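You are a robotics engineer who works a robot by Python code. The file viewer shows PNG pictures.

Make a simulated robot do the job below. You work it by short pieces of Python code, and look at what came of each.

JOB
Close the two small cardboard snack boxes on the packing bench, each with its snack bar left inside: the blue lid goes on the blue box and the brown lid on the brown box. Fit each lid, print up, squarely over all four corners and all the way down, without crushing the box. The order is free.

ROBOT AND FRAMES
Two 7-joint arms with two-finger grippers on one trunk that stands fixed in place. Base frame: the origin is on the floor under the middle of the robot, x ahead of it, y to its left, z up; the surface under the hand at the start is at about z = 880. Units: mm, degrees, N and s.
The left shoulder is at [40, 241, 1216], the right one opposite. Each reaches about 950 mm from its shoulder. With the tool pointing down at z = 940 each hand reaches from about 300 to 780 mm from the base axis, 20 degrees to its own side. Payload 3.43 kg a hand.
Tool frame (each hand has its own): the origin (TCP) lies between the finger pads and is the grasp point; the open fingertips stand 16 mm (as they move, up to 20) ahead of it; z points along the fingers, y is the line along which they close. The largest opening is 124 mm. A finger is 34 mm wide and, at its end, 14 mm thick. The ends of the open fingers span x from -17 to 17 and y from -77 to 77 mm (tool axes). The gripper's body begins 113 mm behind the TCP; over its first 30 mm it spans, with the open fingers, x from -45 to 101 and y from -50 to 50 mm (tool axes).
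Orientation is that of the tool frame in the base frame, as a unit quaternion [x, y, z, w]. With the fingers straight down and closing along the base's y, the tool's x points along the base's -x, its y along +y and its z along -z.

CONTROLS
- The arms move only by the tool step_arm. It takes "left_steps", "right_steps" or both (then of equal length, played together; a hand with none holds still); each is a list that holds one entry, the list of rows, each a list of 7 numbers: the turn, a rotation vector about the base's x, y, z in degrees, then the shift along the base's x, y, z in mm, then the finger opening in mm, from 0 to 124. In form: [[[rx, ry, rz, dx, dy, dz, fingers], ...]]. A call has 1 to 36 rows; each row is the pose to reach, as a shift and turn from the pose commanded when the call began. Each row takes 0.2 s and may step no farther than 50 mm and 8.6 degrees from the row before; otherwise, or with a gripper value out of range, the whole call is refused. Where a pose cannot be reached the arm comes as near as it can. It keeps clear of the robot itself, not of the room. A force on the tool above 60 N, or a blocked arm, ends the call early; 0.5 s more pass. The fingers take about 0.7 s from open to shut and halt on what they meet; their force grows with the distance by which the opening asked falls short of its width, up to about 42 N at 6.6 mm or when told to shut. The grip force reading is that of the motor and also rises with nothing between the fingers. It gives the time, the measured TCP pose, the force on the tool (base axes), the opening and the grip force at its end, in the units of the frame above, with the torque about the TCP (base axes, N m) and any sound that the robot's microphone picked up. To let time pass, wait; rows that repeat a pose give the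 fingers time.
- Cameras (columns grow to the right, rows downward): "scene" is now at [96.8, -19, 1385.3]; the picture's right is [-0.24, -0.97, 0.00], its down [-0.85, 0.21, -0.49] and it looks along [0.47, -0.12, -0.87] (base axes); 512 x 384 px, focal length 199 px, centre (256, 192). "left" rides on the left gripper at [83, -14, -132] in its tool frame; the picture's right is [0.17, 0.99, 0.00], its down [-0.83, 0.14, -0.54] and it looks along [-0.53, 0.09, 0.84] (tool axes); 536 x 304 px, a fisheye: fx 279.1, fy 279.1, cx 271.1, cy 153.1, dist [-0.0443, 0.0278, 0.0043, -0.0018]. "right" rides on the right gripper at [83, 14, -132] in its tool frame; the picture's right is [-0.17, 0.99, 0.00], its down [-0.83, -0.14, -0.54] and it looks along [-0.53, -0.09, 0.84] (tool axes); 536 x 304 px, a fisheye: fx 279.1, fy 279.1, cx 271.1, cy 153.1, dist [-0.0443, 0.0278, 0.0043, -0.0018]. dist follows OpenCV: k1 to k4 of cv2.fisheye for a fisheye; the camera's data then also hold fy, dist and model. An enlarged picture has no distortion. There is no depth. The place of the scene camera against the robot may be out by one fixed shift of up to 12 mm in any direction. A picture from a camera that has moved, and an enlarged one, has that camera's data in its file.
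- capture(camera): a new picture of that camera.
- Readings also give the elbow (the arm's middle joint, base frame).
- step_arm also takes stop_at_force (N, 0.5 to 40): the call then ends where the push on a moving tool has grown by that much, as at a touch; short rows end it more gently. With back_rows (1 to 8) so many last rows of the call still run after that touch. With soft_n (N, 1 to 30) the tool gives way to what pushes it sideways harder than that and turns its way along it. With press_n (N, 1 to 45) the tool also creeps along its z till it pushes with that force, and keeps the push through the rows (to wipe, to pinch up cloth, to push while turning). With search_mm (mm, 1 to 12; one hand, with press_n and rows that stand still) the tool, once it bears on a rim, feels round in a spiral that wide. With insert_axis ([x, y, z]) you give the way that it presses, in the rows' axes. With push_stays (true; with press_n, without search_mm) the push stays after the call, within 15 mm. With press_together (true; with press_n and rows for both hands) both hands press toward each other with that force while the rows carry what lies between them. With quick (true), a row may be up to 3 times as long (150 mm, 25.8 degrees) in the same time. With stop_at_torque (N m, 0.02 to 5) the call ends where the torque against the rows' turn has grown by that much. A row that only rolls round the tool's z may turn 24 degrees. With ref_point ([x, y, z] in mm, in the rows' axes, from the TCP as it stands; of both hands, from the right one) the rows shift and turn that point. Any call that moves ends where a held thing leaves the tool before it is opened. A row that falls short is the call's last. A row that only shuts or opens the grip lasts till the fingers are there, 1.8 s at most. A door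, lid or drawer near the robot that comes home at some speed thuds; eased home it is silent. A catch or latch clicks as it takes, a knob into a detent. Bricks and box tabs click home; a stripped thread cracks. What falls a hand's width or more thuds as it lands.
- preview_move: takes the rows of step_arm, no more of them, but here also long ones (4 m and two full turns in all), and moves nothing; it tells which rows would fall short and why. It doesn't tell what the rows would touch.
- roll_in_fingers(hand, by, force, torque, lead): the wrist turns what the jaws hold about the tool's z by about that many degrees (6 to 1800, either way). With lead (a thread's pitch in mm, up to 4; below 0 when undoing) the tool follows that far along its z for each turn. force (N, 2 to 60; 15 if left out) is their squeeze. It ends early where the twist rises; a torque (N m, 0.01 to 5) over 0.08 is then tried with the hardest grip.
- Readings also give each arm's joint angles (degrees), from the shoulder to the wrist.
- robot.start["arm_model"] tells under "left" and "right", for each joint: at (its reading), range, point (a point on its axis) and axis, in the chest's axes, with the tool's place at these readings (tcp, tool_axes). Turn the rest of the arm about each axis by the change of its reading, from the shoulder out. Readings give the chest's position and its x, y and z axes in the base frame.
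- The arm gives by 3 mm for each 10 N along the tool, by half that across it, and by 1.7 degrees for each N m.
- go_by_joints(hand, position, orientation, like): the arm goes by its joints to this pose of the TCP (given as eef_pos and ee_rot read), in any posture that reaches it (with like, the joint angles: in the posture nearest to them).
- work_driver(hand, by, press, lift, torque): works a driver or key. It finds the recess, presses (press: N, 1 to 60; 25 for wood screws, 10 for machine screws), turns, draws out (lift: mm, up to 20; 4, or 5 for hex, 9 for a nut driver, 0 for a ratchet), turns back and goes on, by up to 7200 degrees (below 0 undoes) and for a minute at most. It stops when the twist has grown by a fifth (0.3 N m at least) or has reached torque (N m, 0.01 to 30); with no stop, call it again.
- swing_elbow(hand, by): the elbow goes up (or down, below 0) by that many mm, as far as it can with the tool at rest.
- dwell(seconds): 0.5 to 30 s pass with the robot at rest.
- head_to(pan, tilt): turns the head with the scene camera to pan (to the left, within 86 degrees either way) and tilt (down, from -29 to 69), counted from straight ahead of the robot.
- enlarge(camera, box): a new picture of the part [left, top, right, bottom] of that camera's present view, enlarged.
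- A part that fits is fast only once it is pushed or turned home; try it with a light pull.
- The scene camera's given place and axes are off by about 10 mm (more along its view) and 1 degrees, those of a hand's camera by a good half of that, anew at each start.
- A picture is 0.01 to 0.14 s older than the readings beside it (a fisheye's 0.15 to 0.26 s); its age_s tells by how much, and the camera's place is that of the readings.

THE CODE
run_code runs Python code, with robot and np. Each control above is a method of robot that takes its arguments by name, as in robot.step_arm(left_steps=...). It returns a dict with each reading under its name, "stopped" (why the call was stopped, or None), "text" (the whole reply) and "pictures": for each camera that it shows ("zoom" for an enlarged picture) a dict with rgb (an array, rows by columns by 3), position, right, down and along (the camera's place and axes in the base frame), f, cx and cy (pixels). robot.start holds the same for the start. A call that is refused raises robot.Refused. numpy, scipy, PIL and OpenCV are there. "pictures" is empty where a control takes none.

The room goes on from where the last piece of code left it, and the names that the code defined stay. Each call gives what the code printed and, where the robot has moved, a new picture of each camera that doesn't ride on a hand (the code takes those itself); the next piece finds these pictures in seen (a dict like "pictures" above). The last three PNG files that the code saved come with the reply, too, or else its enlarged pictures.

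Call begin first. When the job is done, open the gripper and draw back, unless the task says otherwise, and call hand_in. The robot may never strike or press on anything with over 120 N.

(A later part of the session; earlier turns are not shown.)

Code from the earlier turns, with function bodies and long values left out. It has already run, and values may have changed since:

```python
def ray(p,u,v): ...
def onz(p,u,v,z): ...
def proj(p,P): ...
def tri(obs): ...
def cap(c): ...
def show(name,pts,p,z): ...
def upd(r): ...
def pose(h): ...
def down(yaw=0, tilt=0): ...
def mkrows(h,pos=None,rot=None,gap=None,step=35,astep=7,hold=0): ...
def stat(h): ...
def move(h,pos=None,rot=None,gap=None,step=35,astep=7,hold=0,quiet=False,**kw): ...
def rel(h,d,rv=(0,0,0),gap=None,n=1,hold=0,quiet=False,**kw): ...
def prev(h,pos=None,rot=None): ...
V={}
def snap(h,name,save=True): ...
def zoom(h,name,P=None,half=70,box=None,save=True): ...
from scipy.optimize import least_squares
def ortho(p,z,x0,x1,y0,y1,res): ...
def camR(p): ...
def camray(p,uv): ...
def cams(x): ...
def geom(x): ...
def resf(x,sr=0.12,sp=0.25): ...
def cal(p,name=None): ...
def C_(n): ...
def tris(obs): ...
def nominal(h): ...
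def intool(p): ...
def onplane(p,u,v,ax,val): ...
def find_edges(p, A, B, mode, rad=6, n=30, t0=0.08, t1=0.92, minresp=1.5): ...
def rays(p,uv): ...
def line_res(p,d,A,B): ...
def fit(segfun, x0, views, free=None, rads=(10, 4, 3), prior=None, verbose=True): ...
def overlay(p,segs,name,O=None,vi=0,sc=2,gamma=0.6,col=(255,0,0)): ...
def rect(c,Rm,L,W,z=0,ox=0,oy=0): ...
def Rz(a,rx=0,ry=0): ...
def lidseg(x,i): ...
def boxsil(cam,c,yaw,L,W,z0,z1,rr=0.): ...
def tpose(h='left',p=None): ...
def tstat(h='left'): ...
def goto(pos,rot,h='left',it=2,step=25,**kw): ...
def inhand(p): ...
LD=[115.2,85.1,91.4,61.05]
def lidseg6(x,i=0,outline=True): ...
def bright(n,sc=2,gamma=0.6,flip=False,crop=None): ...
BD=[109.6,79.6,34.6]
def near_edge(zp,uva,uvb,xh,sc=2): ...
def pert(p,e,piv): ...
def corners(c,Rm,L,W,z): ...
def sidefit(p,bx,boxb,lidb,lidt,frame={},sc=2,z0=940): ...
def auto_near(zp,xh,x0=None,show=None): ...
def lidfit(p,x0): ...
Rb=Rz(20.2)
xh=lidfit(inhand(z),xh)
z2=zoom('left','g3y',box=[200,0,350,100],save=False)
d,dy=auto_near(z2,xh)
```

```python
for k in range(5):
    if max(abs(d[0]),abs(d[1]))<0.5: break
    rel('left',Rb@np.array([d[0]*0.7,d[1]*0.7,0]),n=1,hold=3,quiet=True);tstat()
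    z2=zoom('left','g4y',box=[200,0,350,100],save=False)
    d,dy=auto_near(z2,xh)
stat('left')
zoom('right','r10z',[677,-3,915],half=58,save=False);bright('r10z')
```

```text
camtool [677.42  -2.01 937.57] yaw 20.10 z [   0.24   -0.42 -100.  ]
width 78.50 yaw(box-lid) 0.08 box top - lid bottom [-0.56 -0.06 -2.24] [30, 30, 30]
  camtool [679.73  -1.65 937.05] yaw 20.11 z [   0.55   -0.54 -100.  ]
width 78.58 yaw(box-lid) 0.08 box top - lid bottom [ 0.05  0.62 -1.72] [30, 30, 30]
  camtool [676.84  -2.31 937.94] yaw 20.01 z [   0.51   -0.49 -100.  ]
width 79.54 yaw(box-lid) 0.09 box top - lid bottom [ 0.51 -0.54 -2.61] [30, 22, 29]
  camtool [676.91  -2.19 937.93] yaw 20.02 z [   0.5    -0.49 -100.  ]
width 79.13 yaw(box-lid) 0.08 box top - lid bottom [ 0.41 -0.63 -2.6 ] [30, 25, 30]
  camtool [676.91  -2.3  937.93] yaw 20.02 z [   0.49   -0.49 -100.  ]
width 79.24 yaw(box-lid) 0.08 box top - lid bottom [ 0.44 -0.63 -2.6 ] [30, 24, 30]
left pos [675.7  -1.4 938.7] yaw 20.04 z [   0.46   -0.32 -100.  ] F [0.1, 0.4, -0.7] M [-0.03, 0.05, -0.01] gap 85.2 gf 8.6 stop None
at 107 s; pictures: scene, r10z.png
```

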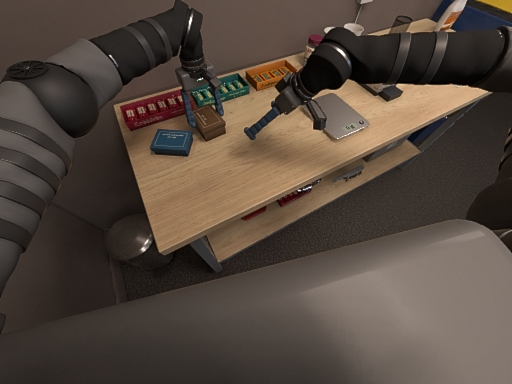

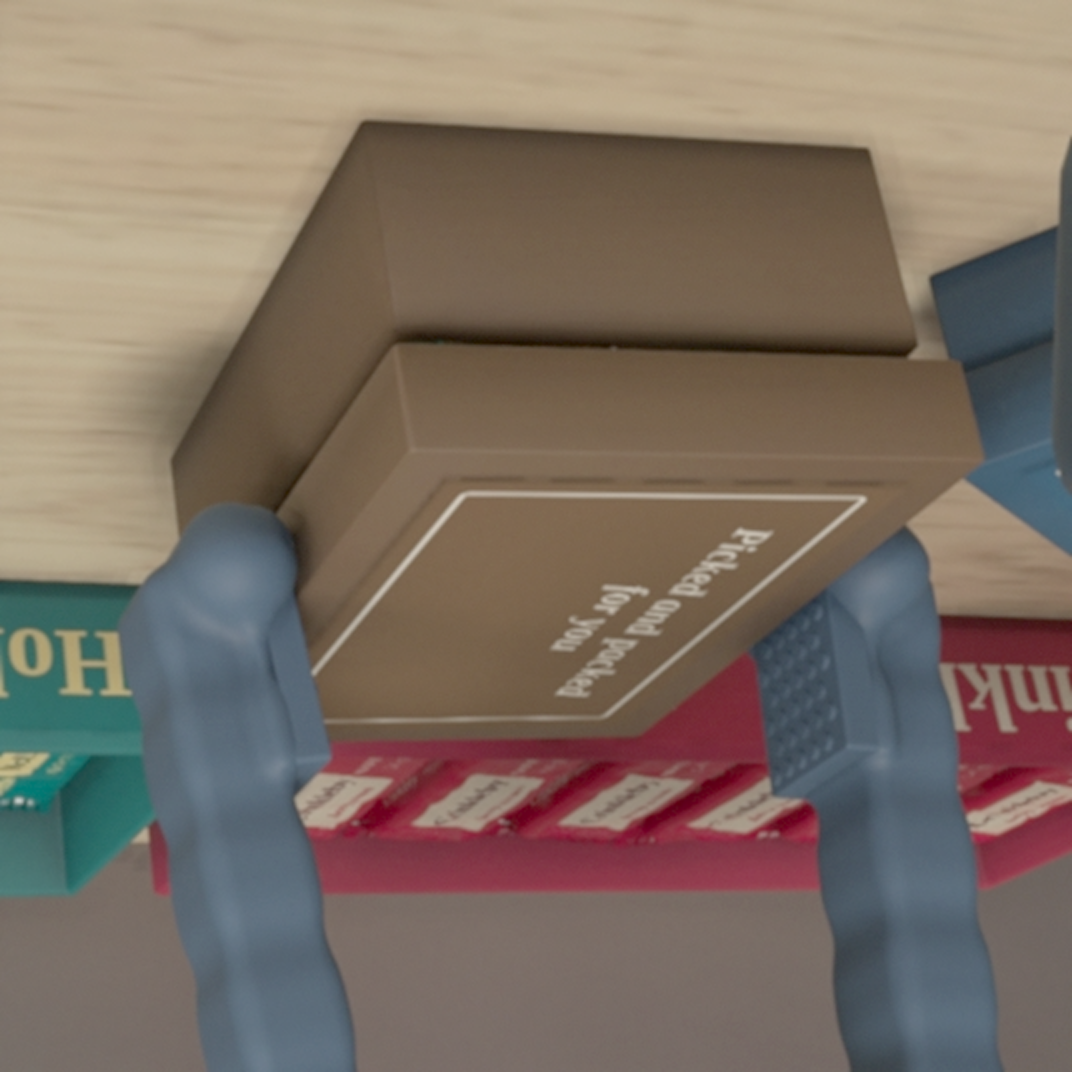

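```python
r=rel('left',[0,0,-10],n=14,hold=1,stop_at_force=3);tstat()
z=zoom('left','g5z',box=[150,0,430,280],save=True)
xh2=lidfit(inhand(z),xh)
zoom('right','r11z',[677,-3,915],half=58,save=False);bright('r11z')
zoom('scene','s1',[677,-3,910],half=35);
```

```text
left pos [675.9  -1.2 930.6] yaw 20.04 z [   0.46   -0.32 -100.  ] F [-0.3, 0.1, -0.5] M [0.03, -0.02, -0.02] gap 85.2 gf 8.8 stop None
  camtool [677.49  -1.14 928.02] yaw 20.03 z [   0.56   -0.38 -100.  ]
x [-1.11 -0.78 -3.43  0.09  0.42  0.32] med 0.11 [(0, 0, 30, 0.1), (0, 1, 30, 0.0), (0, 2, 30, 0.1), (0, 3, 30, 0.4), (0, 4, 28, -0.0), (0, 5, 26, -0.1), (0, 6, 30, -0.4)]
at 111 s; pictures: scene, g5z.png, r11z.png, s1.png
```

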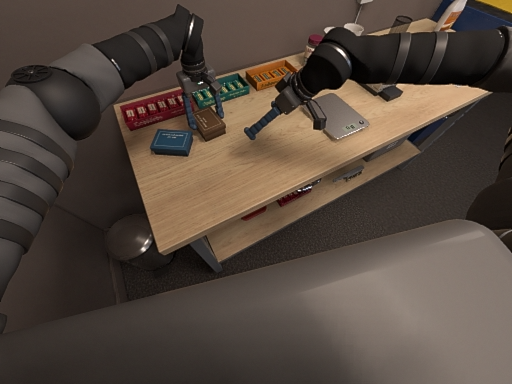

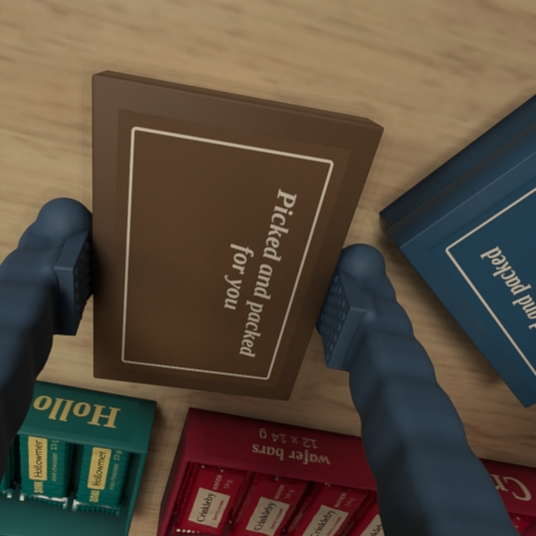

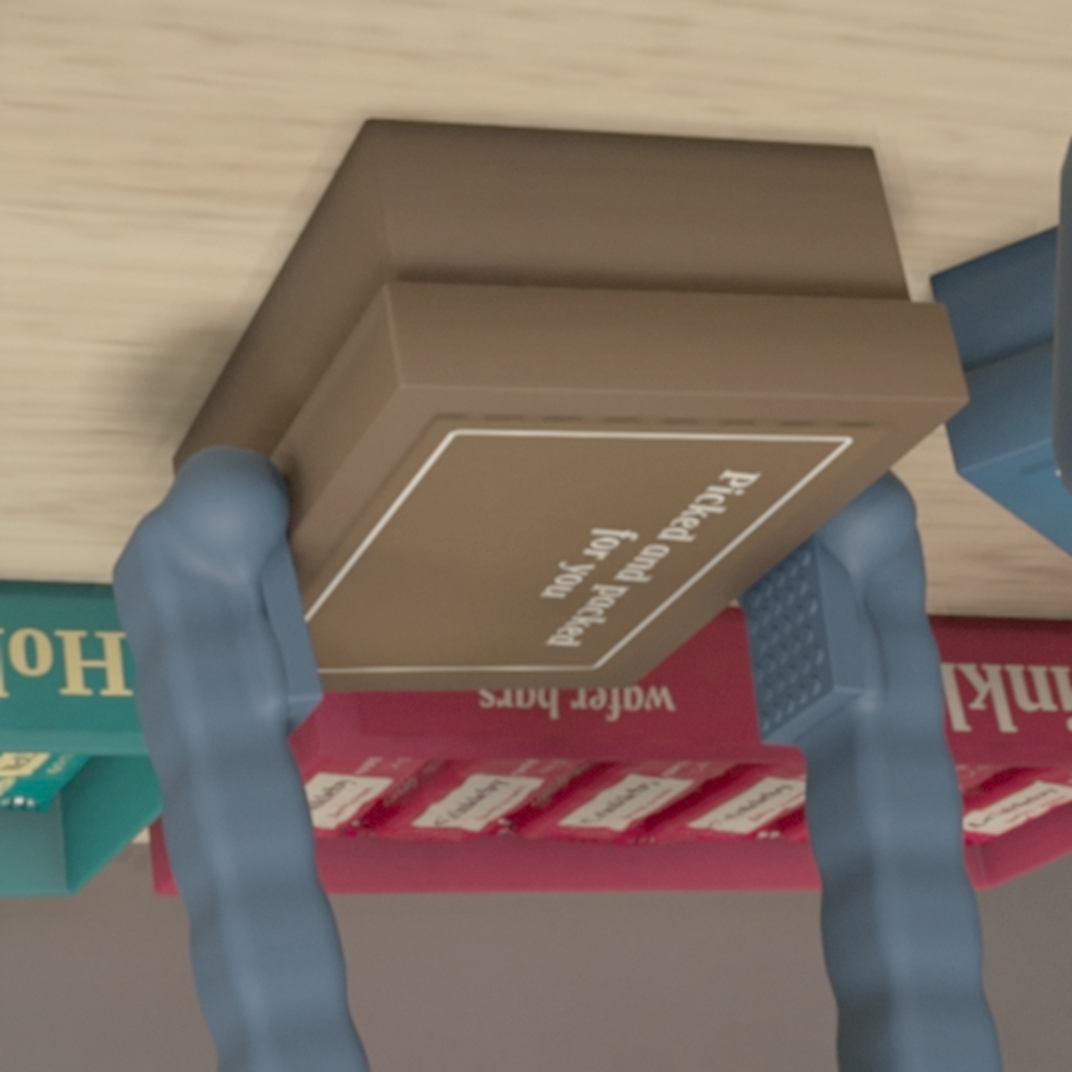

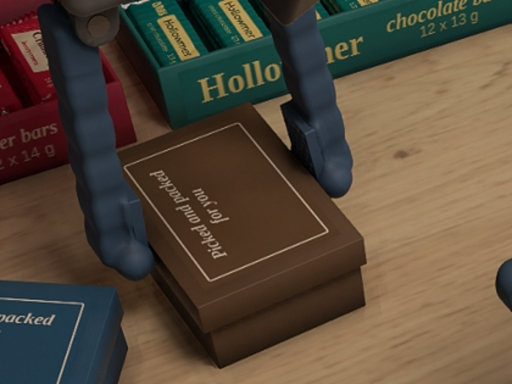

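```python
r=rel('left',[0,0,-11],n=16,hold=1,stop_at_force=4);tstat()
r=rel('left',[0,0,0],n=1,hold=10,press_n=6);tstat()
z=zoom('left','g6z',box=[150,0,430,280],save=False)
xh2=lidfit(inhand(z),xh)
zoom('right','r12z',[677,-3,915],half=58,save=False);bright('r12z')
zoom('scene','s1',[677,-3,910],half=35);
```

```text
left pos [676.6  -2.9 920.4] yaw 20.04 z [   0.43   -0.13 -100.  ] F [0.3, -0.7, 1.3] M [0.07, 0.07, 0.0] gap 85.2 gf 7.9 stop stopped in row 16 (left hand): the force on the tool changed by as much as was asked; the commanded pose now lies on the row's line, as far along as the tool got
  camtool [678.38  -1.59 920.6 ] yaw 20.01 z [   0.54   -0.4  -100.  ]
left pos [676.6  -2.8 920. ] yaw 20.04 z [   0.43   -0.13 -100.  ] F [0.3, 1.0, 6.7] M [0.13, 0.04, -0.01] gap 85.2 gf 8.3 stop None
  camtool [678.29  -1.51 920.13] yaw 20.05 z [   0.57   -0.38 -100.  ]
x [-1.11 -0.77 -3.41  0.08  0.35  0.42] med 0.12 [(0, 0, 30, 0.1), (0, 1, 30, 0.0), (0, 2, 30, 0.1), (0, 3, 30, 0.4), (0, 4, 28, -0.0), (0, 5, 25, -0.1), (0, 6, 30, -0.4)]
at 117 s; pictures: scene, r12z.png, s1.png
```

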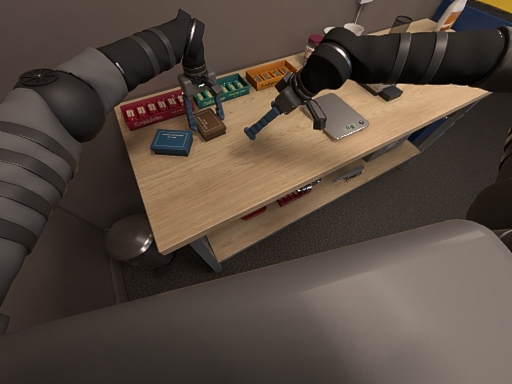

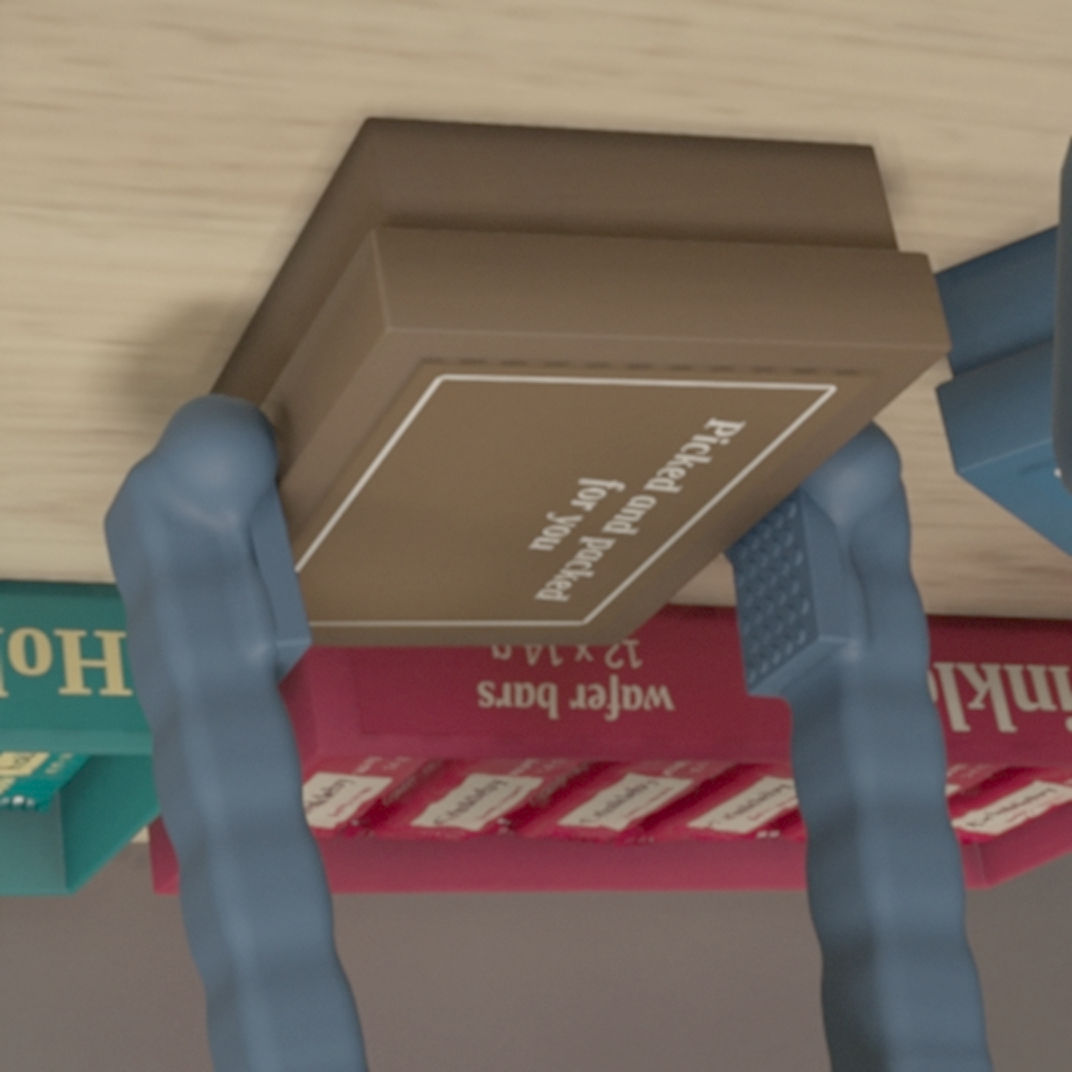

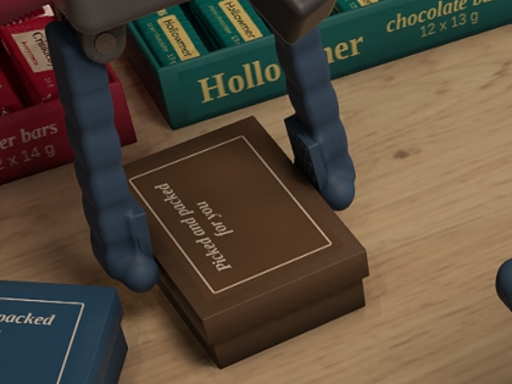

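```python
rel('left',[0,0,0.5],hold=1)
rel('left',[0,0,0],gap=93,hold=4)
rel('left',[0,0,30],n=6,hold=1)
rel('left',[0,0,60],n=3,hold=2)
z=zoom('left','h0z',[677,-2,917],half=100)
xw=lidfit(cal(z),[677.5,-2.5,917,20.1,0,0])
zoom('right','r13z',[677,-3,905],half=58,save=False);bright('r13z',flip=True)
zoom('scene','s1',[645,60,910],half=55);
```

```text
left pos [676.8  -2.9 920. ] yaw 20.04 z [   0.63   -0.09 -100.  ] F [-2.2, 0.2, 6.4] M [0.09, 0.07, -0.03] gap 85.2 gf 7.9 stop None
left pos [677.   -1.  918.5] yaw 20.04 z [   0.63   -0.09 -100.  ] F [1.0, -0.3, -0.1] M [0.0, 0.02, -0.03] gap 92.4 gf 0.1 stop None
left pos [677.   -0.7 948.4] yaw 20.04 z [   0.23   -0.16 -100.  ] F [0.5, 0.0, -0.4] M [0.0, 0.02, 0.02] gap 92.4 gf 0.1 stop None
left pos [ 676.8   -2.7 1007.1] yaw 20.04 z [   0.43   -0.13 -100.  ] F [-0.1, 0.3, -0.1] M [-0.01, -0.01, -0.01] gap 92.4 gf 0.0 stop None
x [676.82  -1.36 919.16  20.13   0.34   0.56] med 0.15 [(0, 0, 30, -0.2), (0, 1, 30, 0.0), (0, 2, 30, -0.0), (0, 3, 30, 0.3), (0, 4, 30, 0.2), (0, 5, 30, 0.0), (0, 6, 30, -0.2)]
at 122 s; pictures: scene, h0z.png, r13z.png, s1.png
```

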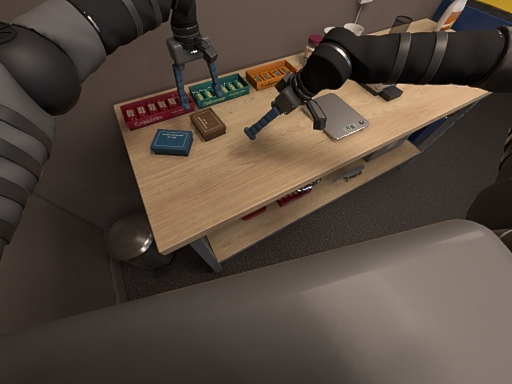

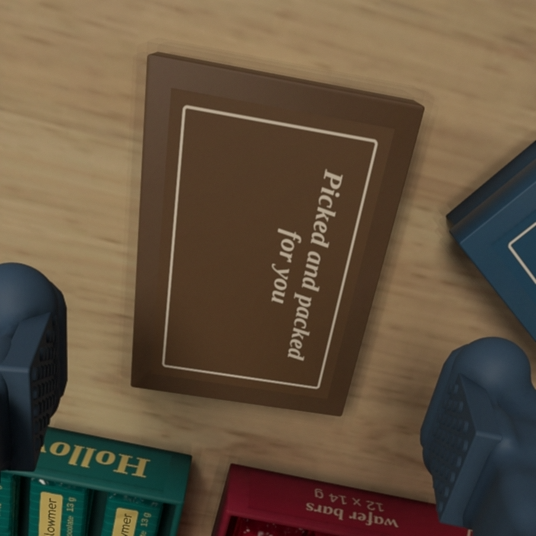

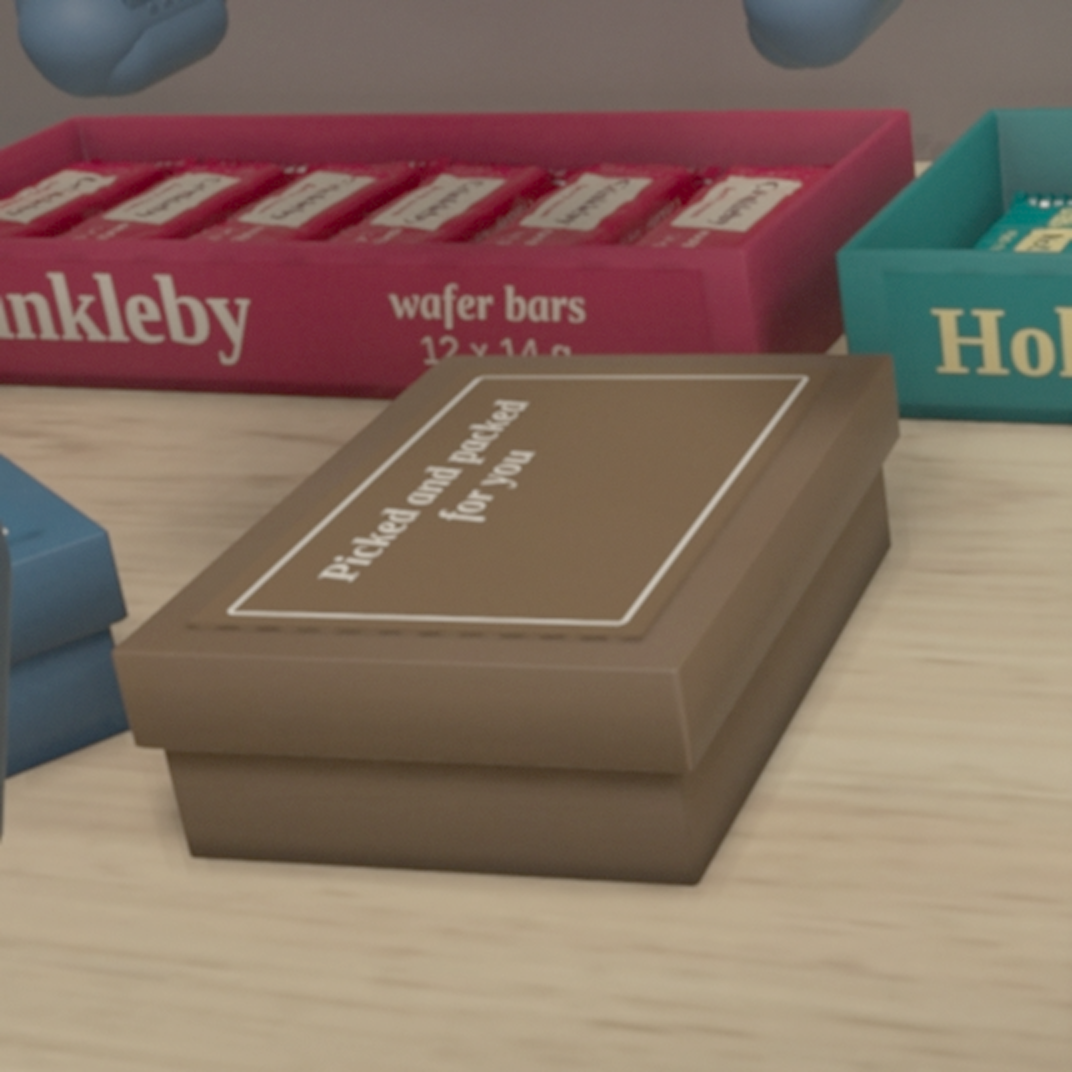

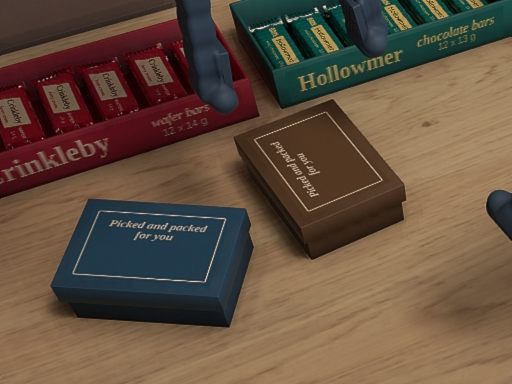

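```python
fl=lambda D:{k:(1071-u,1071-v) for k,(u,v) in D.items()}
def heights(p,bx,boxb,tops,L,W):
    c=np.array([bx[0],bx[1],881.]);Rb_=Rz(bx[2]);f=lambda u:np.array([(u[0]+.5)/2-.5,(u[1]+.5)/2-.5])
    B=corners(c,Rb_,BD[0],BD[1],0)
    s=least_squares(lambda y:np.r_[np.concatenate([(proj(pert(p,y,c),B[k])[0]-f(u))/0.5 for k,u in boxb.items()]),(y[:3]-[0.12,-0.1,-0.23])/0.2,y[3:]/8],np.zeros(6))
    q=pert(p,s.x,c);out={}
    for k,u in tops.items():
        P=corners(c,Rb_,L,W,0)[k]
        out[k]=round(float(least_squares(lambda h:proj(q,P+[0,0,h[0]])[0]-f(u),[35.]).x[0]),1)
    return out
print('brown rim',heights(V['r7z'],x_brown,{'mm':(362,119),'mp':(868,147),'pm':(170,460)},{'mm':(396,331),'mp':(916,345)},*BD[:2]))
bb=fl({'mm':(697,885),'mp':(192,856),'pm':(891,546)})
print('brown lid top',heights(V['r13z'],x_brown,bb,fl({'mm':(679,671),'mp':(112,652),'pm':(892,356)}),*LD[:2]))
print('brown skirt',heights(V['r13z'],x_brown,bb,fl({'mm':(692,773),'mp':(135,746),'pm':(900,436)}),*LD[:2]))
print('blue rim',heights(V['r1z'],x_blue,{'mp':(428,138),'mm':(58,383),'pp':(919,330)},{'mp':(463,368),'mm':(76,584),'pp':(965,523)},*BD[:2]))
bb=fl({'mp':(660,927),'mm':(1027,686),'pp':(168,737)})
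print('blue lid top',heights(V['r6z'],x_blue,bb,fl({'mp':(620,696),'mm':(1032,466),'pp':(90,533)}),*LD[:2]))
print('blue skirt',heights(V['r6z'],x_blue,bb,fl({'mp':(636,808),'mm':(1040,561),'pp':(111,624)}),*LD[:2]))
move('right',[440,-300,1110],down(10,-20),step=30,gap=124)
move('left',[480,200,1120],down(20),step=30,gap=124,hold=3)
upd(robot.dwell(seconds=2))
zoom('scene','s1',[645,60,910],half=55);
```

```text
brown rim {'mm': 33.7, 'mp': 33.2}
brown lid top {'mm': 35.5, 'mp': 35.7, 'pm': 35.6}
brown skirt {'mm': 19.9, 'mp': 20.3, 'pm': 20.3}
blue rim {'mp': 33.5, 'mm': 33.1, 'pp': 33.1}
blue lid top {'mp': 35.8, 'mm': 35.6, 'pp': 35.6}
blue skirt {'mp': 20.0, 'mm': 20.3, 'pp': 20.3}
right pos [ 442.3 -301.4 1111.1] yaw 10.15 z [ 33.48   6.13 -94.03] F [0.2, 1.3, -0.6] M [0.02, 0.02, -0.04] gap 124.2 gf 0.0 stop None
left pos [ 481.1  202.  1122.9] yaw 20.04 z [   0.39    0.07 -100.  ] F [0.0, 0.2, -0.2] M [-0.01, -0.02, -0.02] gap 123.8 gf 0.1 stop None
at 129 s; pictures: scene, s1.png
```

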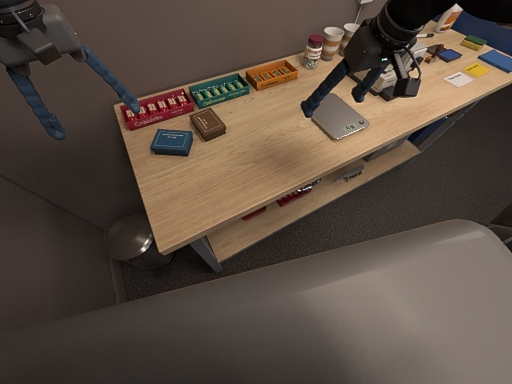

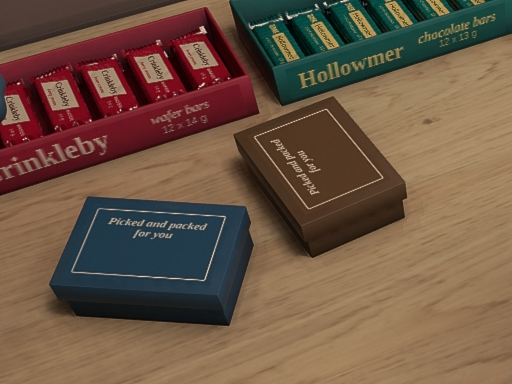

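Request:
hand_in()

```text
Handed in.
```

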